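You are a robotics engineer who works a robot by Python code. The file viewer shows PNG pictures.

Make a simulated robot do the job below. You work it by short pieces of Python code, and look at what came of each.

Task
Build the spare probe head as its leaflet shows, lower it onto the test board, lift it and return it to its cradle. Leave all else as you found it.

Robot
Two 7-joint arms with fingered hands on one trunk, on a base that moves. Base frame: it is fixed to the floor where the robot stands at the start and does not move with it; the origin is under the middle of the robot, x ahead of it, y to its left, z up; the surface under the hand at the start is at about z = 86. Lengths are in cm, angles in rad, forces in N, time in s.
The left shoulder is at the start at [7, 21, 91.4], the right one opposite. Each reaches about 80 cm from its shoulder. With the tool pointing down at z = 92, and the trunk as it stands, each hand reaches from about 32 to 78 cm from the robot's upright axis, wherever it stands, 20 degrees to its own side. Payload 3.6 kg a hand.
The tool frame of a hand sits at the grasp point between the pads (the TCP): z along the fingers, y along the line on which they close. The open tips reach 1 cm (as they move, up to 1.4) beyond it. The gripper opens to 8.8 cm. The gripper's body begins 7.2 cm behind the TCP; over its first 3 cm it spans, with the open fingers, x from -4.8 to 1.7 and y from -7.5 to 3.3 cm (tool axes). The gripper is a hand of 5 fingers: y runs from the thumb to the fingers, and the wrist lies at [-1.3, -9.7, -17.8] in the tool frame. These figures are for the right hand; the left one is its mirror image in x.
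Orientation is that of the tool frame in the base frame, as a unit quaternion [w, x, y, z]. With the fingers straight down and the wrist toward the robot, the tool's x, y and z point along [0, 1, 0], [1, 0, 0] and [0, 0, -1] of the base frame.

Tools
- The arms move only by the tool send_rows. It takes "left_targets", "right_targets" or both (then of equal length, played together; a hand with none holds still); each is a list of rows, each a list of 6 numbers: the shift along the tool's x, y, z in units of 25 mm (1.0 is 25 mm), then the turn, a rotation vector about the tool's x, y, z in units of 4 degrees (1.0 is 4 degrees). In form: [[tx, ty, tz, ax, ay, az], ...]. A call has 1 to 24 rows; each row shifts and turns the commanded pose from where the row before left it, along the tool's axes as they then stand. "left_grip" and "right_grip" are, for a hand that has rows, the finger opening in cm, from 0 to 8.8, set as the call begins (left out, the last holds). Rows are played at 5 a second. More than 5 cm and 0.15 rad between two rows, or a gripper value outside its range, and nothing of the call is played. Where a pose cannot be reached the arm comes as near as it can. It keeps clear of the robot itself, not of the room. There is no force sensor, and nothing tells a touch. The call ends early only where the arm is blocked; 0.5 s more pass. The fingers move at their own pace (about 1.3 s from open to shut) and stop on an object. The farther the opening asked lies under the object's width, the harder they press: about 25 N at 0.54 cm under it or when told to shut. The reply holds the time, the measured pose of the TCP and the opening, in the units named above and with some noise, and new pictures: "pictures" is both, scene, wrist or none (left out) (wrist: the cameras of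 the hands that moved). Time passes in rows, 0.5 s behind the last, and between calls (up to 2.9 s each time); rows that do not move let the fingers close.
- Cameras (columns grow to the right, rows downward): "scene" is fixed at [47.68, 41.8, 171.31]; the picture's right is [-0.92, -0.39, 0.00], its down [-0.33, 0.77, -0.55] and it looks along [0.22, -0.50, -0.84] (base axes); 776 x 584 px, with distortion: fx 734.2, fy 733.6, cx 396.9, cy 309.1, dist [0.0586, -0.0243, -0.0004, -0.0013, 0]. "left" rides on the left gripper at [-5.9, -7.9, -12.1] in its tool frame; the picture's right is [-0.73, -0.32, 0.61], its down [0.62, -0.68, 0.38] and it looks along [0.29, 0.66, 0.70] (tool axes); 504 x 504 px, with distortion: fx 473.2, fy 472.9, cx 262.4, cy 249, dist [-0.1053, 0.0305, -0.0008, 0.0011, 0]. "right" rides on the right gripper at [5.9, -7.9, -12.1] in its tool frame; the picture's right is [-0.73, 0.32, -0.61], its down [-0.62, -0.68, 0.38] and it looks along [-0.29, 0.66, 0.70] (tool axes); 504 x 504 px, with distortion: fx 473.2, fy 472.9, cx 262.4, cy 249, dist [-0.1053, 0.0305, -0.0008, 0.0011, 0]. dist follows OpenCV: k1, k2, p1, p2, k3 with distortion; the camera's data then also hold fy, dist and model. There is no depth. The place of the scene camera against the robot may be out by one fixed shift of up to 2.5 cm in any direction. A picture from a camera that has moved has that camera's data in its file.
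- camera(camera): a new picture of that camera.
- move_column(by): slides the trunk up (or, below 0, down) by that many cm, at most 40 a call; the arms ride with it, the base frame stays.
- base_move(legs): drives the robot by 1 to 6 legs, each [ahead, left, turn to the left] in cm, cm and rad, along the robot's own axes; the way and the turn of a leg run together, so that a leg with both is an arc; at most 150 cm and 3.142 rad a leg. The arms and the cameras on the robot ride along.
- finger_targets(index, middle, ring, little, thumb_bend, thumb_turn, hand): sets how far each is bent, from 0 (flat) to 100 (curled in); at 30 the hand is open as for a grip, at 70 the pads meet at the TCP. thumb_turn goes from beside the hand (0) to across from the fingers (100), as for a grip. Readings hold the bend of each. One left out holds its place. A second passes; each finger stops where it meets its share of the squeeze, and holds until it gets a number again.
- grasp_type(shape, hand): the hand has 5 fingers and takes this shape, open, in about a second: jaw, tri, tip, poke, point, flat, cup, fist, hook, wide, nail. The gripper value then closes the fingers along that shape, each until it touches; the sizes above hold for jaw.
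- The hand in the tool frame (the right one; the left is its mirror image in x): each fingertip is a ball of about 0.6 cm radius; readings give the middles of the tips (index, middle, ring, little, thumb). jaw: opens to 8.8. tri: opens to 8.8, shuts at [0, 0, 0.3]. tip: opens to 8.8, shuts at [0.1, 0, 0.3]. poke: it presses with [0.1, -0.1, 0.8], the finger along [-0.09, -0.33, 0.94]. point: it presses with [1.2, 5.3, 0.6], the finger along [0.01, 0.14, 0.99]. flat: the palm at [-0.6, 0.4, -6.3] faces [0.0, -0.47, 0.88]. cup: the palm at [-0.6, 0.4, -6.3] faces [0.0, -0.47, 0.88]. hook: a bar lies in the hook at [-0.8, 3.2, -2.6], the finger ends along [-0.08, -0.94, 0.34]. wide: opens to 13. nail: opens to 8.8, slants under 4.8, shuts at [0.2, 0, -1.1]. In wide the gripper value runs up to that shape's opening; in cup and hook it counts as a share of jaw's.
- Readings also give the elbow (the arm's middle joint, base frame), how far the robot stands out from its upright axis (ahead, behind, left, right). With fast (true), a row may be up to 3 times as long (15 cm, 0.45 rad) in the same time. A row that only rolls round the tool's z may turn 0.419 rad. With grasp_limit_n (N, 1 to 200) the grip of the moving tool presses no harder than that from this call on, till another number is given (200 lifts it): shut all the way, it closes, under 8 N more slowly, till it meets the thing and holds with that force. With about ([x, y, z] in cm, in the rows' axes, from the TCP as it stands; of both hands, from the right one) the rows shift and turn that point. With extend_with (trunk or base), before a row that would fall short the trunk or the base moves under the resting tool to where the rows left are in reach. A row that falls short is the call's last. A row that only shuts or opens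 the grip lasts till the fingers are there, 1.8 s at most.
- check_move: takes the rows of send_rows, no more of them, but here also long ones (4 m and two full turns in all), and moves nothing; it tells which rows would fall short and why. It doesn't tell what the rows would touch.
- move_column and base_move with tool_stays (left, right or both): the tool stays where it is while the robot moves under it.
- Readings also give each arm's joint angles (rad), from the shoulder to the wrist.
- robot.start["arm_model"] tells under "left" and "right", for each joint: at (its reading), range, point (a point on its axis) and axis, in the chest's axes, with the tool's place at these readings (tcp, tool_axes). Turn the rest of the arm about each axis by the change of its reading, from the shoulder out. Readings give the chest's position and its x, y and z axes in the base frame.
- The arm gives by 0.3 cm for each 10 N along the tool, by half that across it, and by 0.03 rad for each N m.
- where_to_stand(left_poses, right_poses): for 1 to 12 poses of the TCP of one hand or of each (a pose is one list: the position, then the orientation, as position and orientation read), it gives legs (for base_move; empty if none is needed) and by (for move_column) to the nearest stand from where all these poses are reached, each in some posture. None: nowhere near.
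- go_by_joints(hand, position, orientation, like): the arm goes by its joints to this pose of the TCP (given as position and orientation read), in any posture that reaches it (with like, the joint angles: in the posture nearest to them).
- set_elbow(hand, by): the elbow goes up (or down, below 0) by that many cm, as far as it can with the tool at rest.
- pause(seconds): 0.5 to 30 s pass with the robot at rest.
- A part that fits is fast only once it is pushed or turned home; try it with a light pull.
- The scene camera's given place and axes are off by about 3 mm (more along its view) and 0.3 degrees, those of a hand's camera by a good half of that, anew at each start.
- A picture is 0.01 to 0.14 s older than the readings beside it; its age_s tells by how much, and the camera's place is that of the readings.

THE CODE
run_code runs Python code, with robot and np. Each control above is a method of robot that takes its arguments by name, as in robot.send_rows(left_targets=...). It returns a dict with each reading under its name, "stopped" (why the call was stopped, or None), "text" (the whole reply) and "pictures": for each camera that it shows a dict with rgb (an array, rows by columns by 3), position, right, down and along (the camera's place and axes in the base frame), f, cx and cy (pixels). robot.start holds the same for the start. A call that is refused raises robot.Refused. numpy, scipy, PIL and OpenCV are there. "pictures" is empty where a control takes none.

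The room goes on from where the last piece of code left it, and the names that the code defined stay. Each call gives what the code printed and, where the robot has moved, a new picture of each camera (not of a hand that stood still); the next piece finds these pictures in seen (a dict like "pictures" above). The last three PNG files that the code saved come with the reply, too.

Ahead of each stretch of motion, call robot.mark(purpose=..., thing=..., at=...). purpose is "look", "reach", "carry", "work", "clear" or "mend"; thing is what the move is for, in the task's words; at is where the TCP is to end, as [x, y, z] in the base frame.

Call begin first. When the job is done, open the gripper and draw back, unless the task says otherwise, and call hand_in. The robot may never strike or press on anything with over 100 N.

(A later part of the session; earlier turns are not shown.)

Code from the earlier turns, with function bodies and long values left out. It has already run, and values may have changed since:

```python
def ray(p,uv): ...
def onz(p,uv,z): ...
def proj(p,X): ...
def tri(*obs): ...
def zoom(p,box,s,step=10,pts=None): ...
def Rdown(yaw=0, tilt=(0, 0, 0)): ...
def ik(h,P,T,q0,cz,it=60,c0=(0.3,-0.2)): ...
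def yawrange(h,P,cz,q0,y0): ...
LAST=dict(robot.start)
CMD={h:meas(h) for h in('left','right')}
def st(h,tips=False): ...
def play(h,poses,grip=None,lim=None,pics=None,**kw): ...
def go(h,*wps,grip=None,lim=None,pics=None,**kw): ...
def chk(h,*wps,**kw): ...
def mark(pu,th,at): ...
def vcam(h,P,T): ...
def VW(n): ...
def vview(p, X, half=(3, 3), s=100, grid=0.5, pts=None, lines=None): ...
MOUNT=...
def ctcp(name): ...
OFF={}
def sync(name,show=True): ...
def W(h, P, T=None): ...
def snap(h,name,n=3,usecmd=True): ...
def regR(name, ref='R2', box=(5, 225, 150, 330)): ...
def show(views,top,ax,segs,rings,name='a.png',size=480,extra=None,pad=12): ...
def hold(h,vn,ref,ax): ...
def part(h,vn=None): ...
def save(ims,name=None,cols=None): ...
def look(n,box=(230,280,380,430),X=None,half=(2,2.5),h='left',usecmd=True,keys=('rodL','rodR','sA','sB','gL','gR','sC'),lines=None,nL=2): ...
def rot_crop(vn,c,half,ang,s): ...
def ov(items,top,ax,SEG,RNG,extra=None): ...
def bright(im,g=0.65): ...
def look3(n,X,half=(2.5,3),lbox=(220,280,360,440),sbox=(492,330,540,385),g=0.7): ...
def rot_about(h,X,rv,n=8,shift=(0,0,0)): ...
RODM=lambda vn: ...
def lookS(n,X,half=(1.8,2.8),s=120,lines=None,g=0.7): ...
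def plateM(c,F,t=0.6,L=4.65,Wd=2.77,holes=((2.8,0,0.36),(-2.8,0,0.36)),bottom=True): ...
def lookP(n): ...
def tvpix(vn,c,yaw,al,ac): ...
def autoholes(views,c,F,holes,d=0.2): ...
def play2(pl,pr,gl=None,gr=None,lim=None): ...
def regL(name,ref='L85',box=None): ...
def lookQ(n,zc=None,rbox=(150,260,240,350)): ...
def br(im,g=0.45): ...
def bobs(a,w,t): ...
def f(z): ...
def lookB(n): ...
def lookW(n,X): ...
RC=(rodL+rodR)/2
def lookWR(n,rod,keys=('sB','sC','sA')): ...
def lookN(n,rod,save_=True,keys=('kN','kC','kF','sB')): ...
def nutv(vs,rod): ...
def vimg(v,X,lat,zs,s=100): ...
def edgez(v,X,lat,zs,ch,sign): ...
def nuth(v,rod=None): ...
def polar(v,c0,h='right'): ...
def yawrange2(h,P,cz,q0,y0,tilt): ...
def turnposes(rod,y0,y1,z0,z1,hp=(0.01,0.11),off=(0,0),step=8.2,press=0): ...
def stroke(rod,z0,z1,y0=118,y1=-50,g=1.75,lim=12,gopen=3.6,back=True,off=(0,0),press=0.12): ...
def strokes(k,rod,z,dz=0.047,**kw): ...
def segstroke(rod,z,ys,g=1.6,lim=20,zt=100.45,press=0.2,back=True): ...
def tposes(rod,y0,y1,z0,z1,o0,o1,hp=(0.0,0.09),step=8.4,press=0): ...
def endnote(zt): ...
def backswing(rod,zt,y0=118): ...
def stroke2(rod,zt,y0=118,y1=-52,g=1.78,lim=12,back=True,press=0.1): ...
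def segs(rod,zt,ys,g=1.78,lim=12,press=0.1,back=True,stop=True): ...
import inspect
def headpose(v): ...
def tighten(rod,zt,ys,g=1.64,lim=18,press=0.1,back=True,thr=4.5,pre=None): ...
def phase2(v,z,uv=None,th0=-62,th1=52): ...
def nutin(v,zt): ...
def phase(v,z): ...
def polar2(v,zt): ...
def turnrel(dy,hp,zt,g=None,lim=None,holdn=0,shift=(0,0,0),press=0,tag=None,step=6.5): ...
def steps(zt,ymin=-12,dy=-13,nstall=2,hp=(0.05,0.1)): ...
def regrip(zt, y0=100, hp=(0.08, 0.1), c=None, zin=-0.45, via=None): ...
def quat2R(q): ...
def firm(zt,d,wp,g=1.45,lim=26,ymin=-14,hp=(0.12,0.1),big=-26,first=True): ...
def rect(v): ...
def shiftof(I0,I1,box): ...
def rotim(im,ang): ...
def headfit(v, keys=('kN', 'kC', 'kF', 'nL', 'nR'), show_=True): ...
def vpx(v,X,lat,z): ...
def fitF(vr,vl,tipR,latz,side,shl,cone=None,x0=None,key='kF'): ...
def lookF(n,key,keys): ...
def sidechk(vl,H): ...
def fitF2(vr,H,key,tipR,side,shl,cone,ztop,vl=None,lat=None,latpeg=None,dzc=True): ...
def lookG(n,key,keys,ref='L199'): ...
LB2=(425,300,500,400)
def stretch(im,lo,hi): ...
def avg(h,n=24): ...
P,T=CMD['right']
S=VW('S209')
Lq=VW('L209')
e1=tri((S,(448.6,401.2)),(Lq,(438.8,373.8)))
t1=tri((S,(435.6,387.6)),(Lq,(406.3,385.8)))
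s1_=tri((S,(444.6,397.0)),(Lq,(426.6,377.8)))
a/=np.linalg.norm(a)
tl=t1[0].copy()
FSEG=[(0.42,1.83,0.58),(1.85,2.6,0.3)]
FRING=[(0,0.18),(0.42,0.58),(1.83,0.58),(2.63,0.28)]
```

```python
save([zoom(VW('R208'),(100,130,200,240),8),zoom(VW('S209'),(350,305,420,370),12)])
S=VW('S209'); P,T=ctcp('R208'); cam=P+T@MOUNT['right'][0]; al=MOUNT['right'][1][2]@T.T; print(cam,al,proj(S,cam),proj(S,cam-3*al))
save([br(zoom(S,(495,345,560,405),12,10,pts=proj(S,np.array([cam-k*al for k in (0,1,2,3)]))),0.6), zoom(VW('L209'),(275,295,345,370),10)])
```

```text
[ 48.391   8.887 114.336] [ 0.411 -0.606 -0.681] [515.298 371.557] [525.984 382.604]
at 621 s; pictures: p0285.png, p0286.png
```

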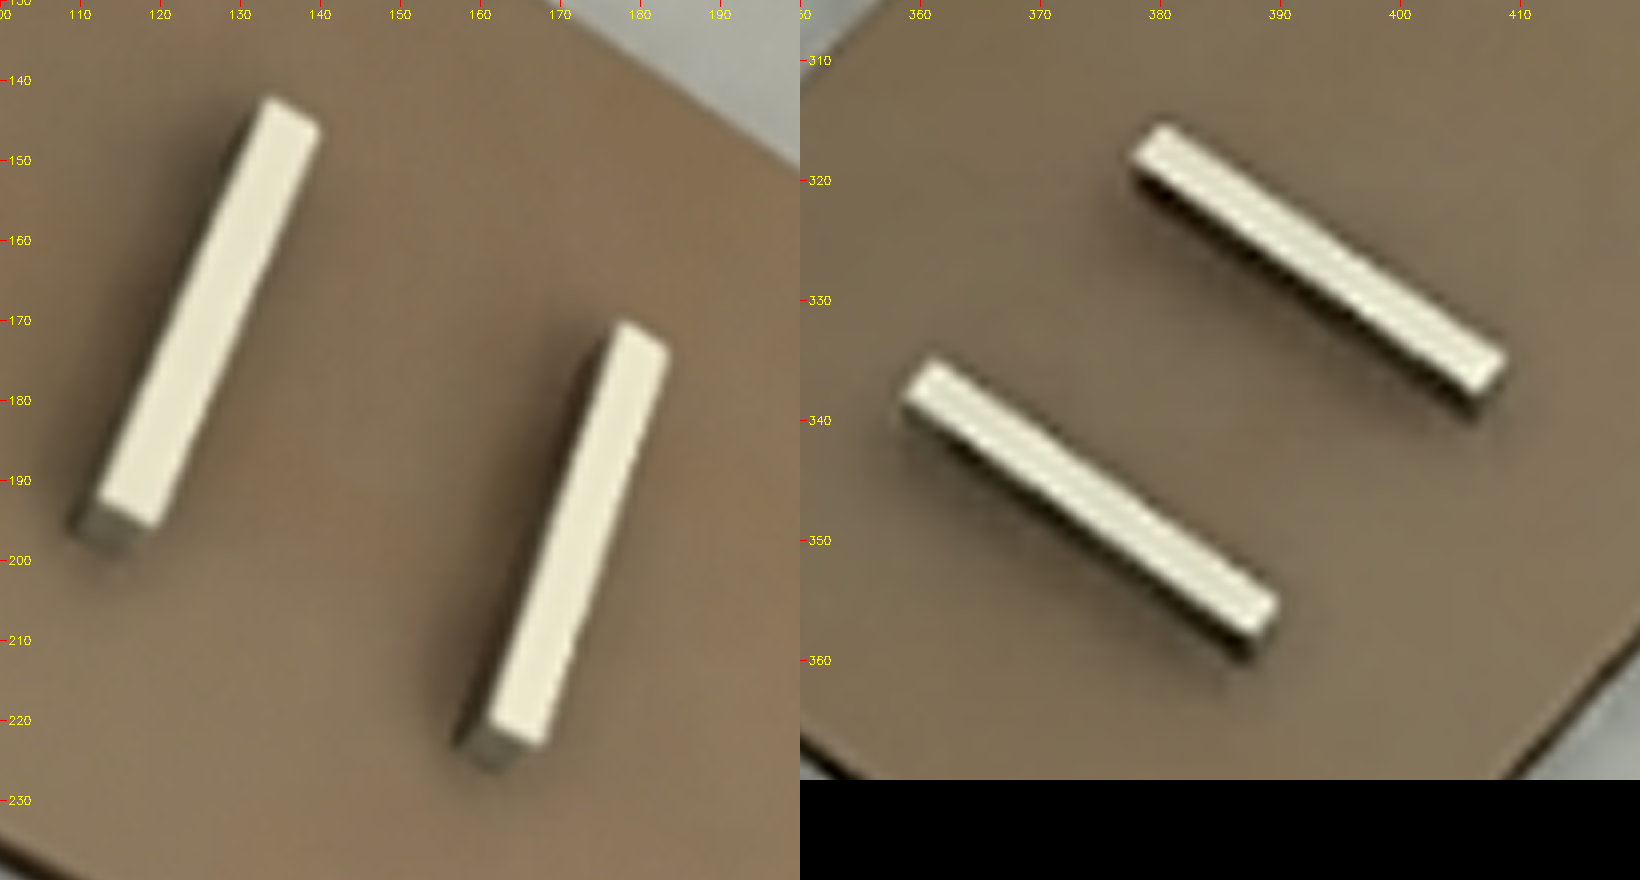

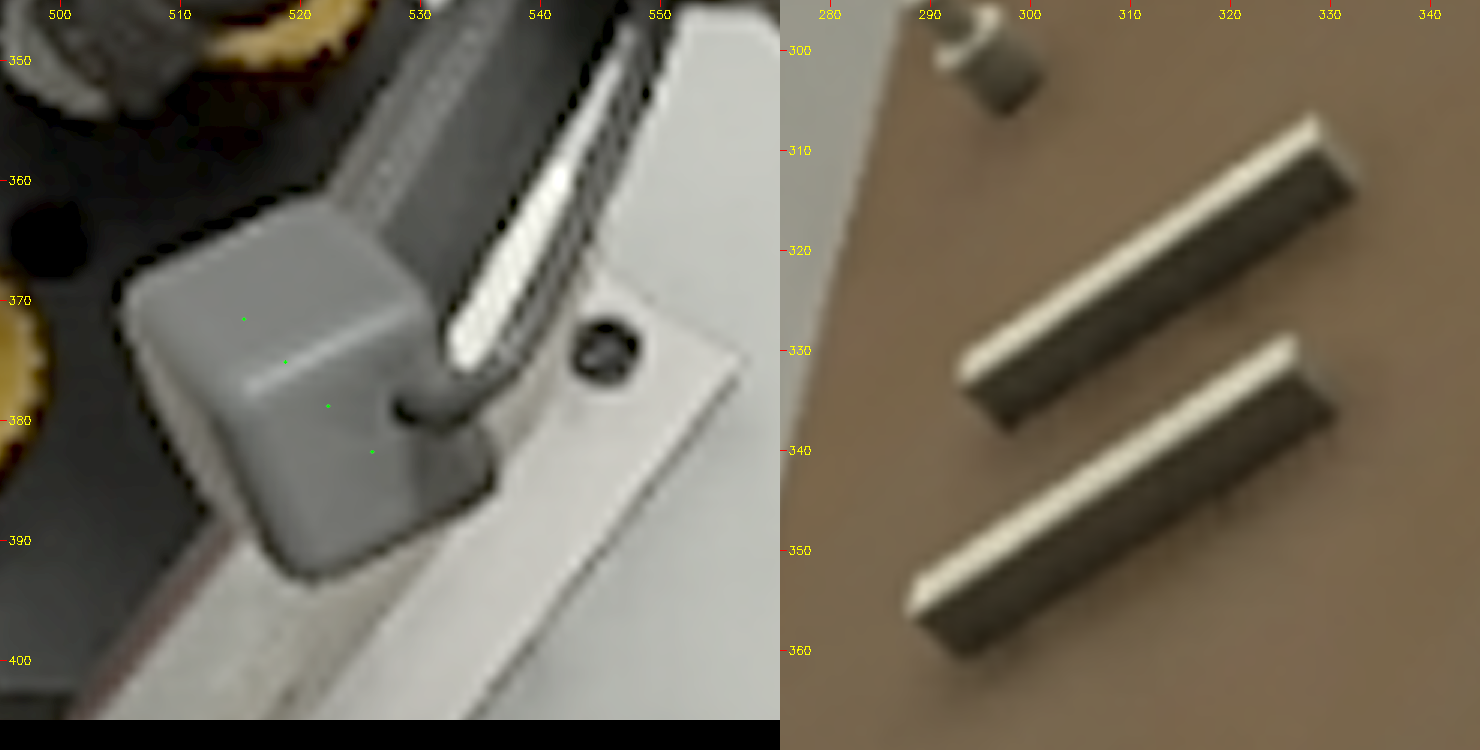

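```python
R=VW('R208'); S=VW('S209')
f1=tri((R,(136.7,144)),(S,(360,336.5))); n1=tri((R,(115.7,194.3)),(S,(388.6,356.5))); f2=tri((R,(180.8,172)),(S,(379,316.6))); n2=tri((R,(164.5,221.3)),(S,(407.6,336.5)))
for x in (f1,n1,f2,n2): print(x)
print(np.linalg.norm(onz(R,(133.5,142),f1[0][2])-onz(R,(140,146),f1[0][2])))
Lq=VW('L209')
for uv in [(288.5,354.5),(326,329.5),(293.3,331.5),(328.2,307.7)]: print(uv,onz(Lq,uv,87.4))
print(tri((R,(180.8,172)),(Lq,(293.3,331.5))),tri((R,(136.7,144)),(Lq,(288.5,354.5))))
save([vview(Lq,(f1[0]+n1[0])/2,(3.5,1.5),130,0.25)])
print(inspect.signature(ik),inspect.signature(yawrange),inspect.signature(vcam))
Pp=np.array([57.3,-0.3,86.8]); T=Rdown(78)
chk('right',(np.array([56,-1.2,103.5]),Rdown(30)),(Pp+[1.0,-0.3,15],T),(Pp+[0.5,-0.15,3],T),(Pp,T),(Pp+[0.5,0,4],T),(f2[0]+[1.5,-0.4,2.5],Rdown(74.5,(0,-35,0))),(f2[0]+[1.5,-0.4,0.7],Rdown(74.5,(0,-35,0))),(f2[0]+[0.3,-0.1,1.5],Rdown(74.5)),v=6,w=0.2)
print(Rdown(74.5,(0,-35,0)))
```

```text
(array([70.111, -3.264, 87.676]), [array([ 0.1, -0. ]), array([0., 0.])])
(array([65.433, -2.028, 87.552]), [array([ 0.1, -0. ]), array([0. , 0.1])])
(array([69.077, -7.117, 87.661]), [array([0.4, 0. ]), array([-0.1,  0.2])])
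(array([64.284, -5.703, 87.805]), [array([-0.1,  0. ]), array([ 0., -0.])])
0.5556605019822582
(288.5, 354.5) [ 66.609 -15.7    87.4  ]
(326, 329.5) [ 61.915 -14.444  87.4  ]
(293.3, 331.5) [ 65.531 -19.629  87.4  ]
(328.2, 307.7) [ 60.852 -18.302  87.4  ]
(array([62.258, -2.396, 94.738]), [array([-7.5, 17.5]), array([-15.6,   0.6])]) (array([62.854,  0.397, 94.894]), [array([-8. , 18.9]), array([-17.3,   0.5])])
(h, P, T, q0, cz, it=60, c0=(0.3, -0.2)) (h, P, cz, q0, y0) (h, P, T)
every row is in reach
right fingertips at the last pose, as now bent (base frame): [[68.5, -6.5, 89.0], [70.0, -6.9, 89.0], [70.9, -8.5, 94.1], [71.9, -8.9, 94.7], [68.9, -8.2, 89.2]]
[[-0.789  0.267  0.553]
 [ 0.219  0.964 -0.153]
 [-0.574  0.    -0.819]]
at 621 s; pictures: scene, p0287.png
```

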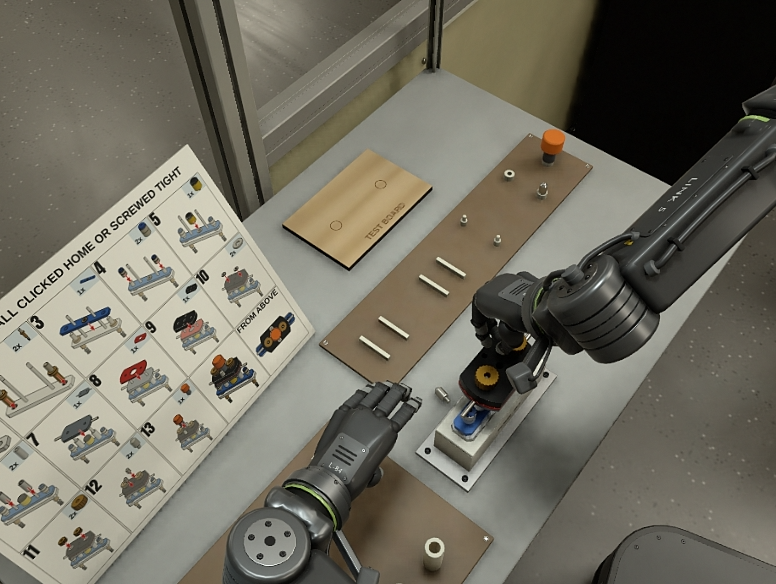

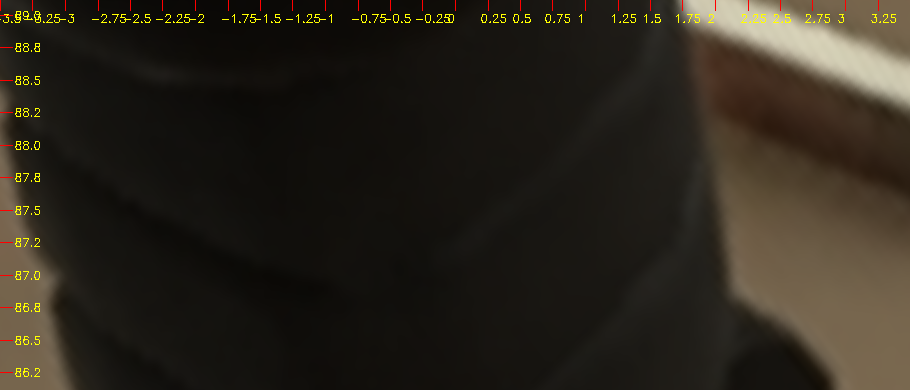

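```python
u=np.array([0.893,-0.451,0]); G=tl-1.05*u; G[2]=86.5
OFF['right']=(np.array([-0.33,0.0,0.22]),np.eye(3))
T=Rdown(78,(0,5,0)); print(T)
Ph=G+[0,0,2.0]-T@np.array([0,0,0.3])
mark('mend','fallen steel fitting',G+[0,0,0.4])
go('right',W('right',[56.5,-1.0,103.2],Rdown(25)),W('right',Ph+[1.0,-0.4,11],Rdown(72,(0,5,0))),W('right',Ph+[0.5,-0.2,4],T),W('right',Ph,T),grip=2.4,v=4,w=0.15,blend=3)
snap('right','R210',6); snap('left','L210',8,usecmd=False); regR('L210',ref='L199',box=(440,340,500,460)); sync('R210'); st('right',True)
FSEG=[(0.42,1.78,0.58),(1.8,2.5,0.3)]; FRING=[(0,0.18),(0.42,0.58),(1.78,0.58),(2.55,0.27)]
show(['R210','L210'],tl,u,FSEG,FRING,size=850,pad=14)
```

```text
[[-0.974  0.208 -0.085]
 [ 0.207  0.978  0.018]
 [ 0.087  0.    -0.996]]
shift -1.13 -0.5 q 0.92
R210 tcp [57.531 -0.521 88.746] yaw 77.6 off [-0.157 -0.202  0.167] [-0.17  0.16 -0.36] reading-cam [-0.101 -0.059  0.144]
right t 624.7 p [57.43 -0.58 88.89] yaw 77.5 err [-0.258 -0.261  0.311] rot [-0.18  0.21 -0.52] w 2.08 q [1.637, 0.405, -1.702, 1.257, 2.098, -0.986, -0.628] cz 107.19
  tips [[0.84, 1.79, 0.47], [-0.64, 1.83, 0.42], [-2.13, -0.58, -4.59], [-3.07, -0.69, -5.15], [0.03, -1.91, 0.3]] bend [59.0, 59.0, 95.0, 96.0, 60.0, 100.0]
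at 625 s; pictures: scene, right, p0288.png
```

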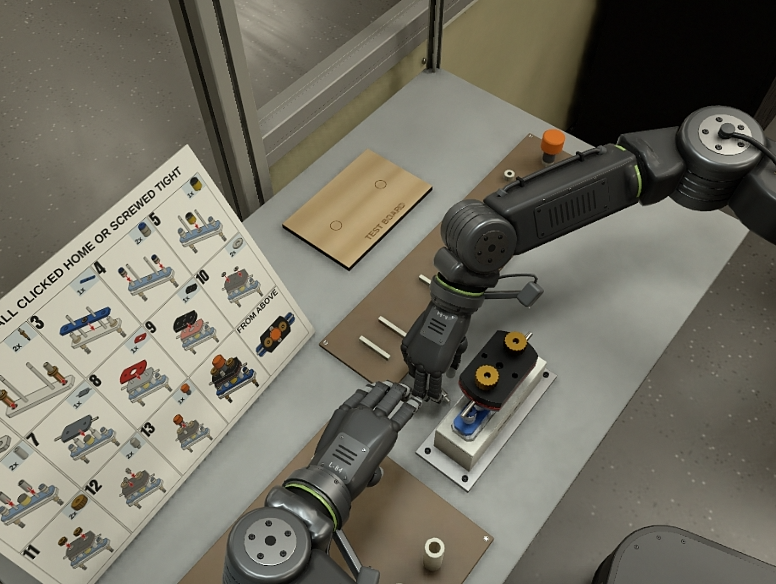

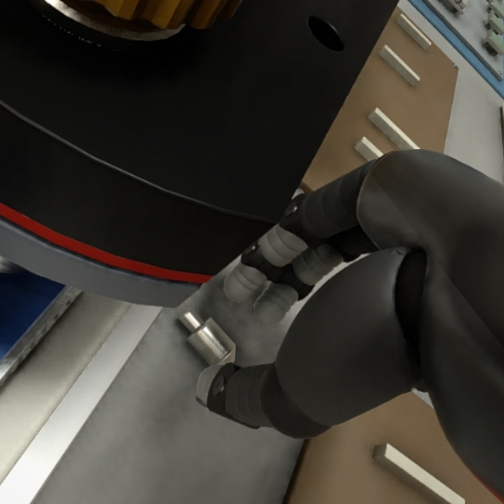

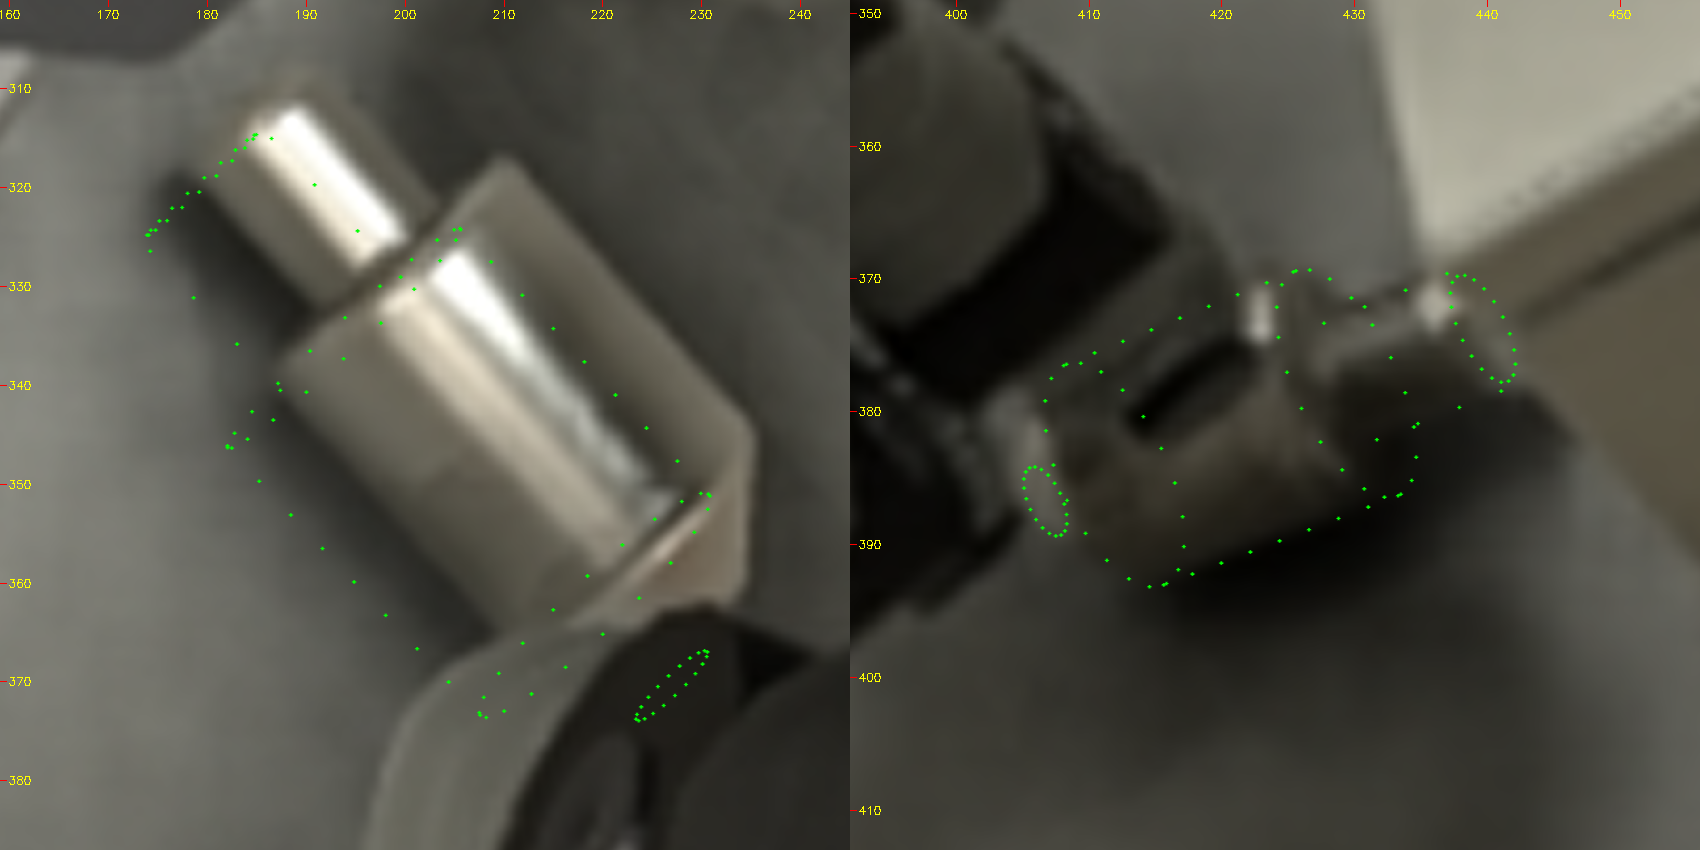

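```python
R=VW('R210'); Lq=VW('L210')
a1=tri((R,(198.5,327.7)),(Lq,(429.4,377.8))); a2=tri((R,(185.3,313.6)),(Lq,(439.2,373.9))); print(a1,a2)
for z in (86.5,86.6,86.7,86.8):
    s_=onz(R,(198.5,327.7),z); e_=onz(R,(185.3,313.6),z); c_=onz(R,(223,355.5),z); print(z,s_,'peg',np.linalg.norm(s_-e_).round(2),'body',np.linalg.norm(s_-c_).round(2),'az',np.degrees(np.arctan2(*(c_-e_)[1::-1])).round(1),'dia',(np.linalg.norm(np.cross(ray(R,(187.2,338.7)),ray(R,(210,316.6))))*np.linalg.norm(s_-R['position'])).round(3))
P,T=ctcp('R210'); tips=P+np.array(LAST['right_fingertips'])[[0,1,4]]@T.T; print(tips)
save([br(vview(Lq,np.array([57.3,0.5,87.6]),(3,2.4),170,0.25,lines=[tips]),0.5)])
```

```text
(array([56.688,  0.27 , 86.612]), [array([-0.7, -0.3]), array([-0.4,  0.2])]) (array([56.048,  0.588, 86.607]), [array([-1. , -0.4]), array([-0.6,  0.2])])
86.5 [56.759  0.327 86.5  ] peg 0.71 body 1.37 az -28.1 dia 1.15
86.6 [56.722  0.276 86.6  ] peg 0.7 body 1.36 az -28.1 dia 1.143
86.7 [56.685  0.225 86.7  ] peg 0.7 body 1.35 az -28.1 dia 1.135
86.8 [56.648  0.175 86.8  ] peg 0.7 body 1.34 az -28.1 dia 1.127
[[57.056  1.414 88.346]
 [58.509  1.136 88.264]
 [57.067 -2.376 88.456]]
at 625 s; pictures: p0289.png
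```

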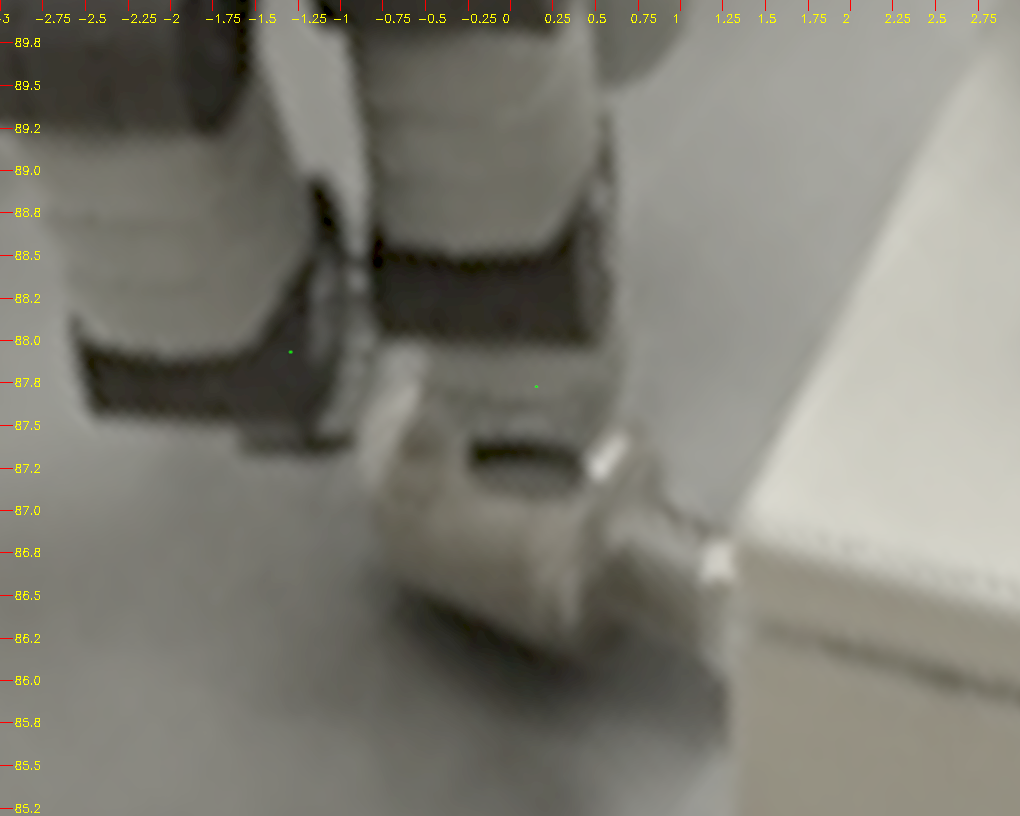

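```python
u=np.array([0.882,-0.471,0]); sh=np.array([56.71,0.275,86.6]); tl=sh+1.78*u; G=sh+0.73*u
T=Rdown(76,(0,2,0)); Pg=G-T@np.array([0.0,-0.02,0.3]); Pg[2]=87.12
go('right',W('right',Pg,T),v=1.2,acc=0.5)
snap('right','R211',6); snap('left','L211',8,usecmd=False); regR('L211',ref='L199',box=(440,340,500,460)); sync('R211'); st('right',True)
FSEG=[(0.42,1.78,0.57),(1.8,2.45,0.29)]; FRING=[(0,0.18),(0.42,0.57),(1.78,0.57),(2.48,0.29)]
show(['R211'],tl,u,FSEG,FRING,size=850,pad=30)
save([br(vview(VW('L211'),np.array([57.3,1.5,86.8]),(3,2.0),170,0.25),0.5)])
```

```text
shift -1.16 -0.33 q 0.91
R211 tcp [57.379 -0.132 87.192] yaw 76.2 off [-0.147 -0.282  0.239] [-0.25  0.03 -0.16] reading-cam [-0.119 -0.088  0.138]
right t 625.8 p [57.26 -0.22 87.33] yaw 76.2 err [-0.266 -0.37   0.377] rot [-0.31  0.02 -0.14] w 2.08 q [1.634, 0.421, -1.737, 1.335, 2.014, -0.887, -0.562] cz 107.19
  tips [[0.84, 1.79, 0.47], [-0.64, 1.83, 0.42], [-2.13, -0.58, -4.59], [-3.07, -0.69, -5.15], [0.03, -1.91, 0.3]] bend [59.0, 59.0, 95.0, 96.0, 60.0, 100.0]
at 626 s; pictures: scene, right, p0290.png, p0291.png
```

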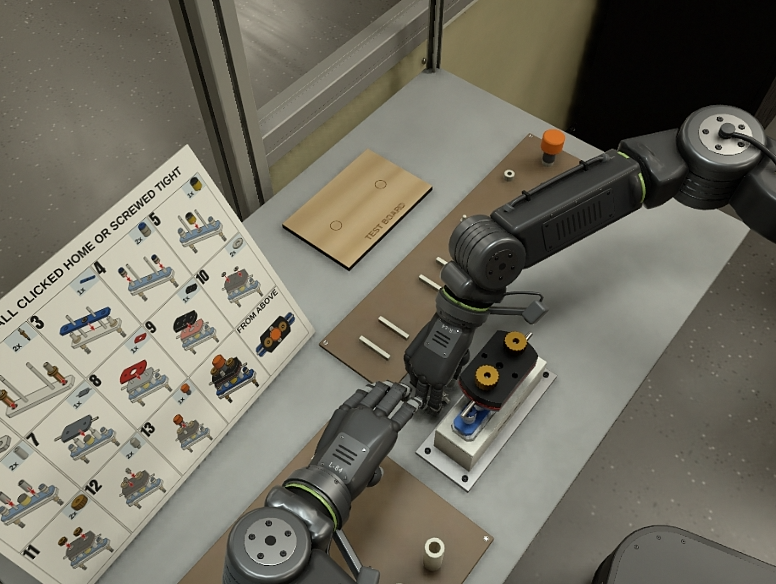

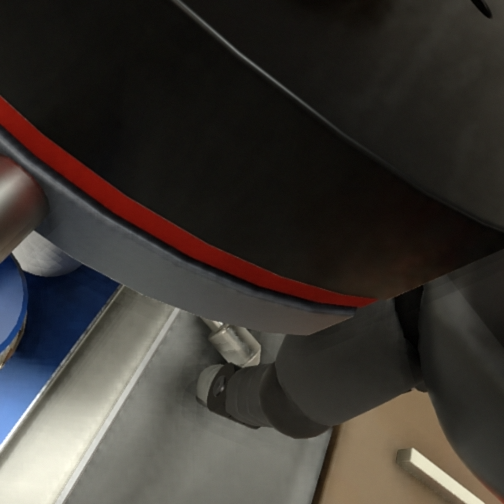

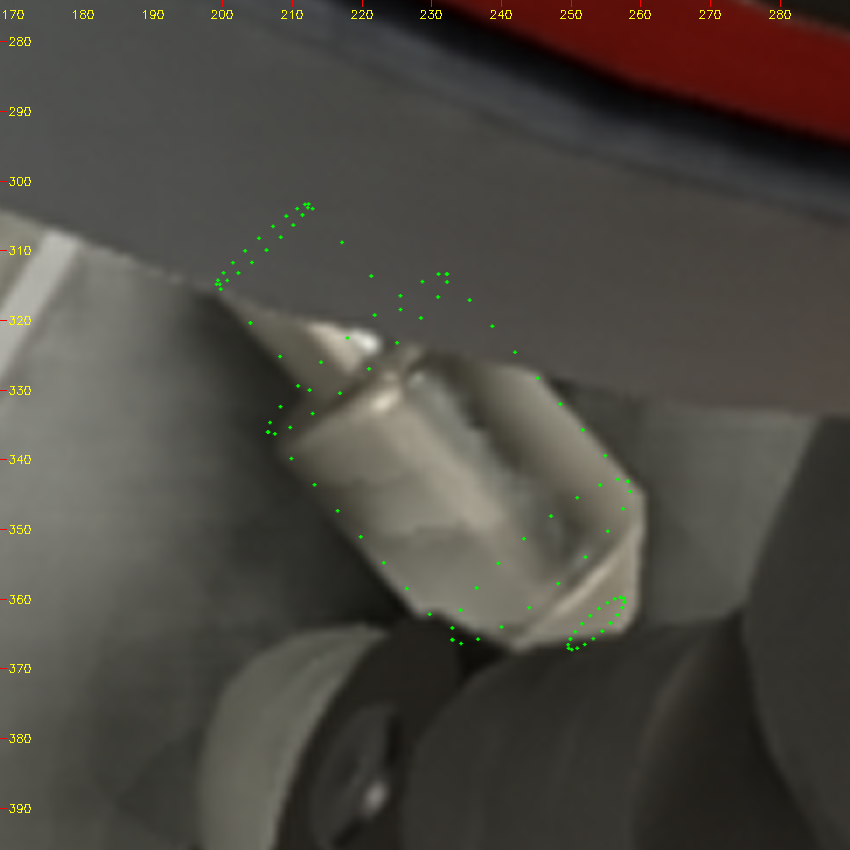

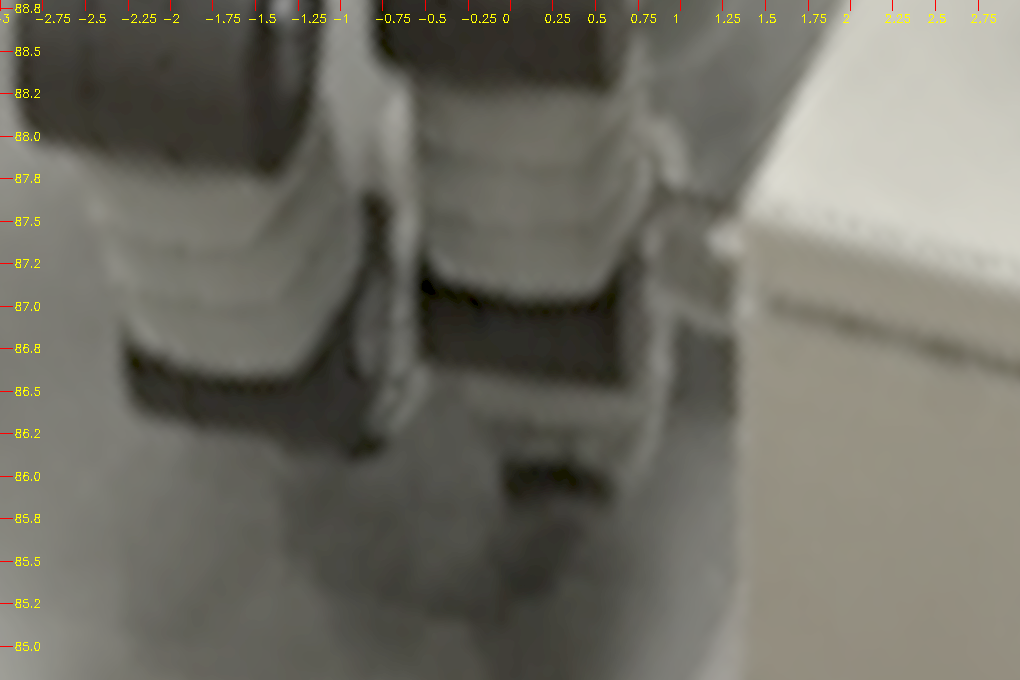

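```python
P,T=CMD['right']; P=P+0.05*u+[0,0,-0.1]
play('right',[(P,T)]*7,grip=0.45,lim=4)
snap('right','R212',4); st('right',True)
play('right',[(P+np.array(s),T) for s in [(0,0,0.2),(0.05,-0.02,0.6),(0.2,-0.08,1.3),(0.5,-0.2,2.0),(0.9,-0.35,2.4)]])
snap('right','R213',6); snap('left','L213',8,usecmd=False); regR('L213',ref='L199',box=(440,340,500,460)); st('right',True)
save([br(zoom(VW(v),(185,275,300,390),8),0.6) for v in ['R212','R213']])
```

```text
right t 627.3 p [57.35 -0.17 87.19] yaw 76.1 err [-0.22  -0.297  0.337] rot [-0.3   0.14 -0.27] w 1.05 q [1.632, 0.421, -1.737, 1.332, 2.016, -0.888, -0.565] cz 107.19
  tips [[0.74, 1.11, 0.32], [-0.64, 0.99, 0.27], [-2.14, -0.41, -5.1], [-3.17, -0.62, -5.51], [-0.02, -1.07, 0.19]] bend [65.0, 66.0, 98.0, 99.0, 65.0, 100.0]
shift -0.85 -0.6 q 0.97
right t 629.4 p [58.23 -0.37 89.47] yaw 76.1 err [-0.24  -0.147  0.217] rot [-0.3   0.14 -0.27] w 1.03 q [1.655, 0.407, -1.702, 1.285, 2.035, -0.948, -0.579] cz 107.19
  tips [[0.74, 1.11, 0.32], [-0.64, 0.99, 0.27], [-2.14, -0.41, -5.1], [-3.11, -0.6, -5.56], [-0.02, -1.07, 0.19]] bend [65.0, 67.0, 99.0, 100.0, 65.0, 100.0]
at 629 s; pictures: scene, right, p0292.png
```

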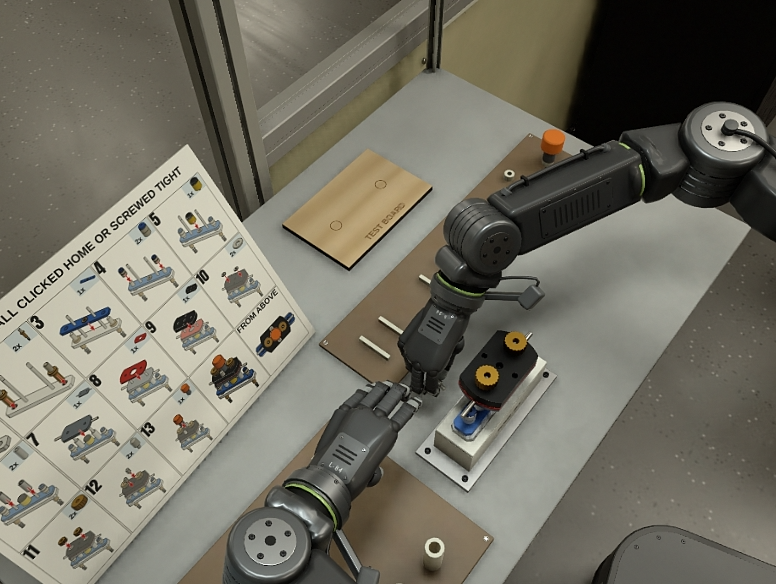

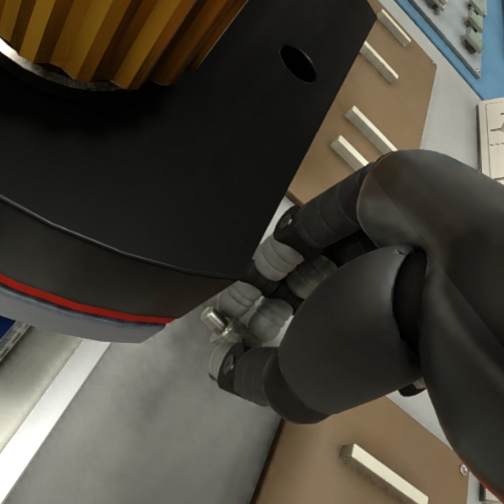

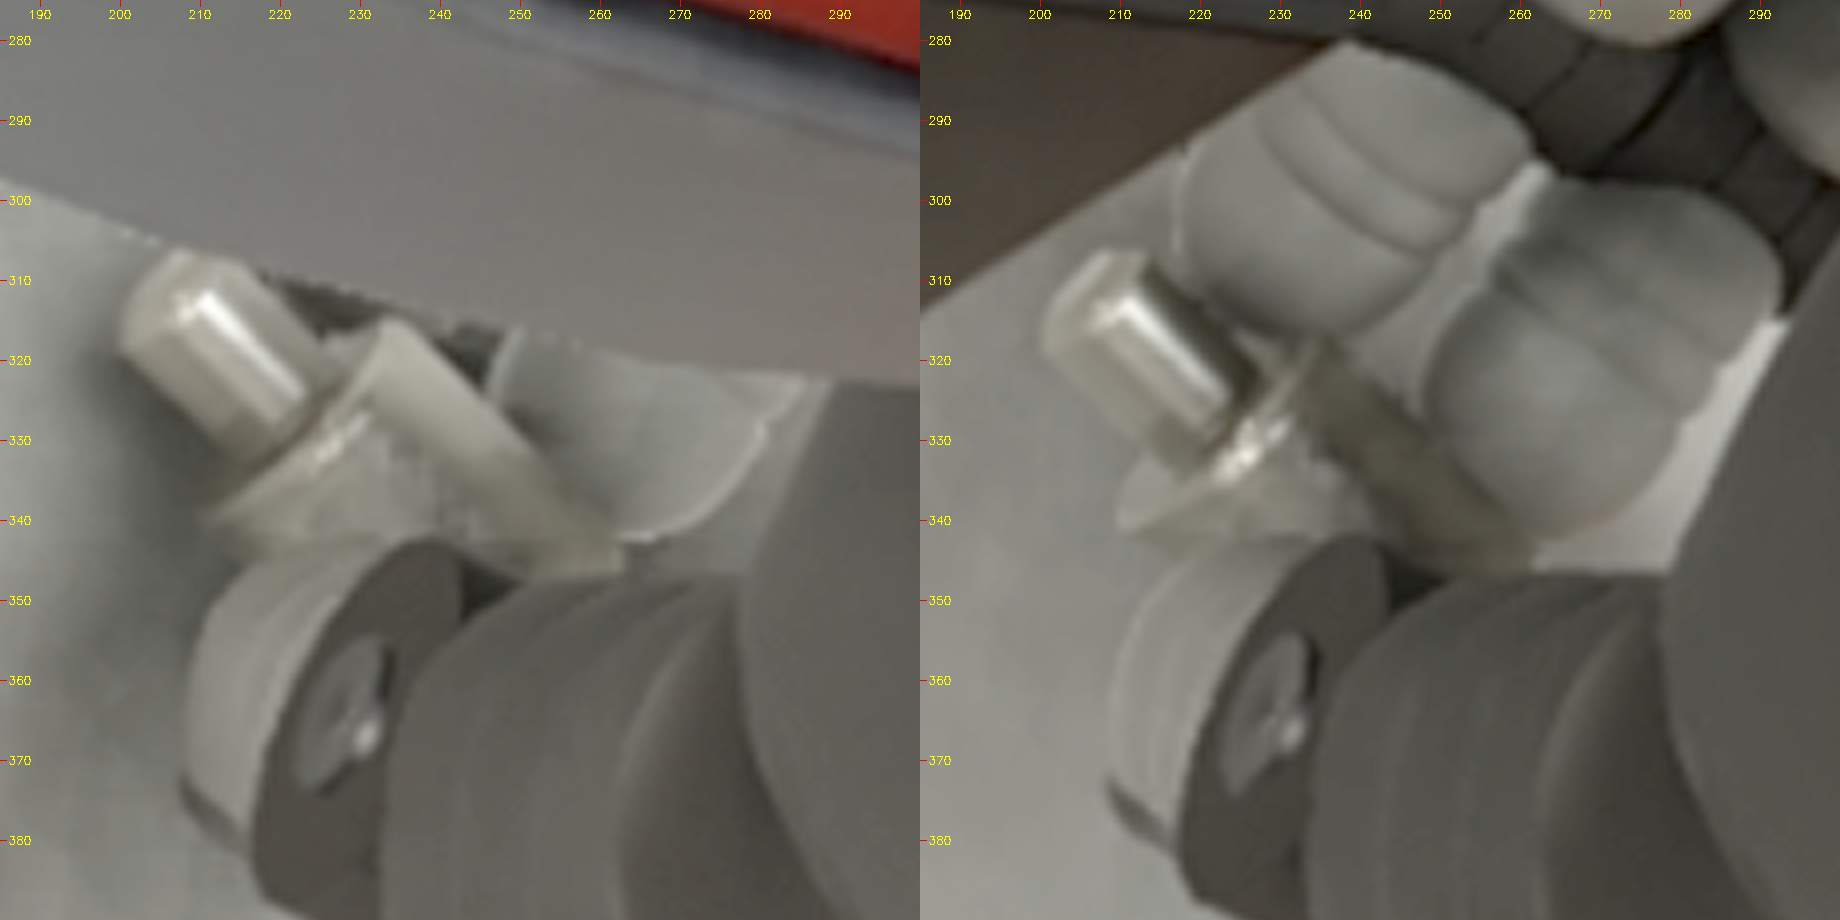

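```python
R=VW('R212'); e_=onz(R,(205.8,311.8),86.6); s_=onz(R,(222.6,327.6),86.6); uu=(s_-e_)/np.linalg.norm(s_-e_); print(e_,s_,uu,np.linalg.norm(s_-e_))
hold('right','R212',s_+1.78*uu,uu); P,T=ctcp('R212'); print('peg end in hand',T.T@(e_-P))
snap('scene','S213',6); S=VW('S213')
save([zoom(S,(410,250,475,305),14,5),zoom(VW('L209'),(280,320,340,370),15,5)])
top,ax=part('right','R213'); show(['R213'],top,ax,FSEG,FRING,size=700,pad=14)
```

```text
[56.056  0.457 86.6  ] [56.779  0.171 86.6  ] [ 0.93  -0.368  0.   ] 0.7779054845116371
held (array([-1.122, -0.127,  0.39 ]), array([-0.99 , -0.135, -0.032]))
peg end in hand [1.411 0.218 0.473]
at 629 s; pictures: p0293.png, p0294.png
```

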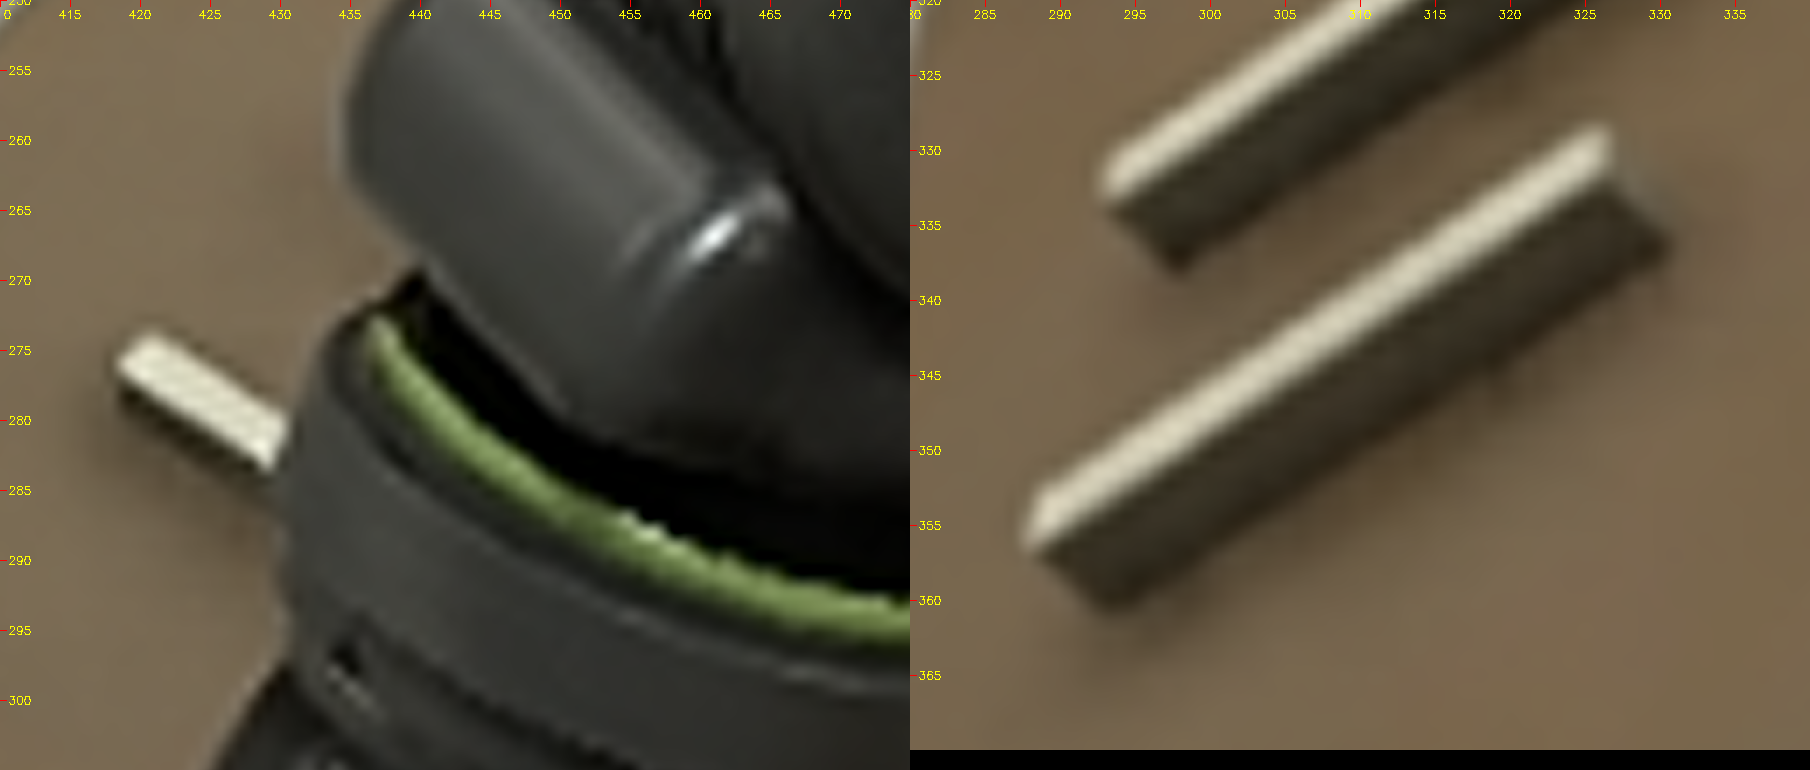

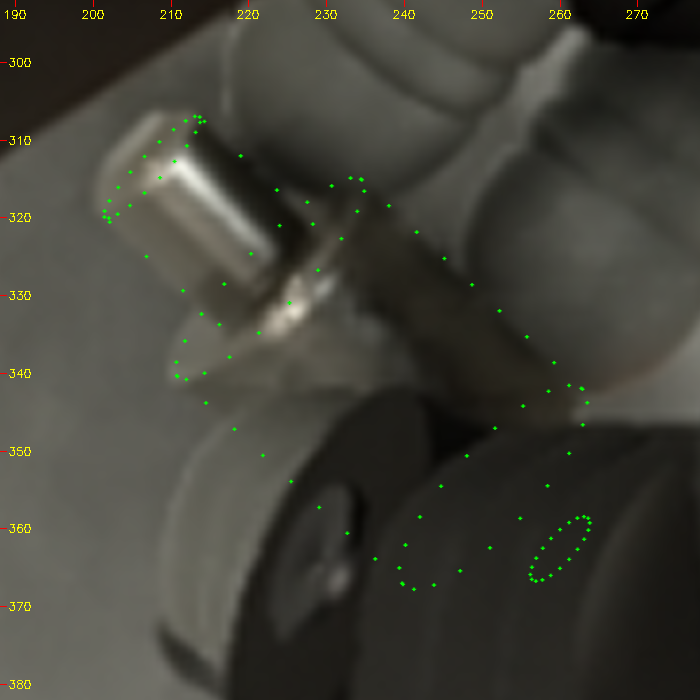

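```python
f3,res=tri((S,(419.7,275.0)),(VW('L209'),(288.4,354.5))); print(f3,res)
f3=onz(S,(419.7,275.0),87.58)+[0.05,-0.1,0]; print(f3)
ac=np.array([0.964,-0.265,0]); gp=np.array([0,0.1,0.38])
def pivpose(th,roll,gap=0.0,zend=87.1,wall=None,L=1.4):
    w=(f3 if wall is None else wall).copy(); t=np.radians(th); g=w+ac*(L*np.cos(t)+0.29*np.sin(t)+gap); g[2]=zend+L*np.sin(t)
    T=Rdown(76,(0,-roll,0)); return W('right',g-T@gp,T)
Pq,Tq=pivpose(42,42,gap=0.7,zend=87.25); P0,T0=CMD['right']
mark('mend','fallen steel fitting',Pq)
go('right',(P0+[3,-3.5,2.0],Rdown(76,(0,-3,0))),(Pq+[0.5,0.3,2.8],Rdown(76,(0,-36,0))),(Pq,Tq),v=3.0,w=0.12,blend=2.0,acc=0.8)
snap('right','R214',6); snap('left','L214',8,usecmd=False); regR('L214',ref='L199',box=(440,340,500,460)); sync('R214'); st('right',True)
top,ax=part('right','R214'); al=np.array([0.265,0.964,0])
RL=lambda f: np.array([f+al*s*0.28-ac*t+[0,0,dz] for s in (-1,1) for t in np.arange(0,2.1,0.25) for dz in (0,)]+[f+al*s*0.28+[0,0,dz] for s in (-1,1) for dz in (-0.43,-0.86)])
show(['R214','L214'],top,ax,FSEG,FRING,size=850,pad=14,extra=RL(f3))
```

```text
[ 66.737 -16.041  87.262] [array([0.2, 0. ]), array([-0.2,  0.2])]
[ 66.73  -15.919  87.58 ]
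shift -0.69 0.06 q 0.98
R214 tcp [ 68.252 -16.355  88.442] yaw 76.1 off [-0.219 -0.171  0.212] [-0.02 -0.   -0.06] reading-cam [-0.092 -0.005  0.078]
right t 633.0 p [ 68.16 -16.36  88.52] yaw 76.1 err [-0.311 -0.175  0.289] rot [ 0.05 -0.02 -0.07] w 1.03 q [1.651, 0.749, -1.843, 1.482, 1.431, -0.431, -0.712] cz 107.55
  tips [[0.74, 1.11, 0.32], [-0.64, 0.99, 0.27], [-2.14, -0.41, -5.1], [-3.11, -0.6, -5.56], [-0.02, -1.07, 0.19]] bend [65.0, 67.0, 99.0, 100.0, 65.0, 100.0]
at 633 s; pictures: scene, right, p0295.png
```

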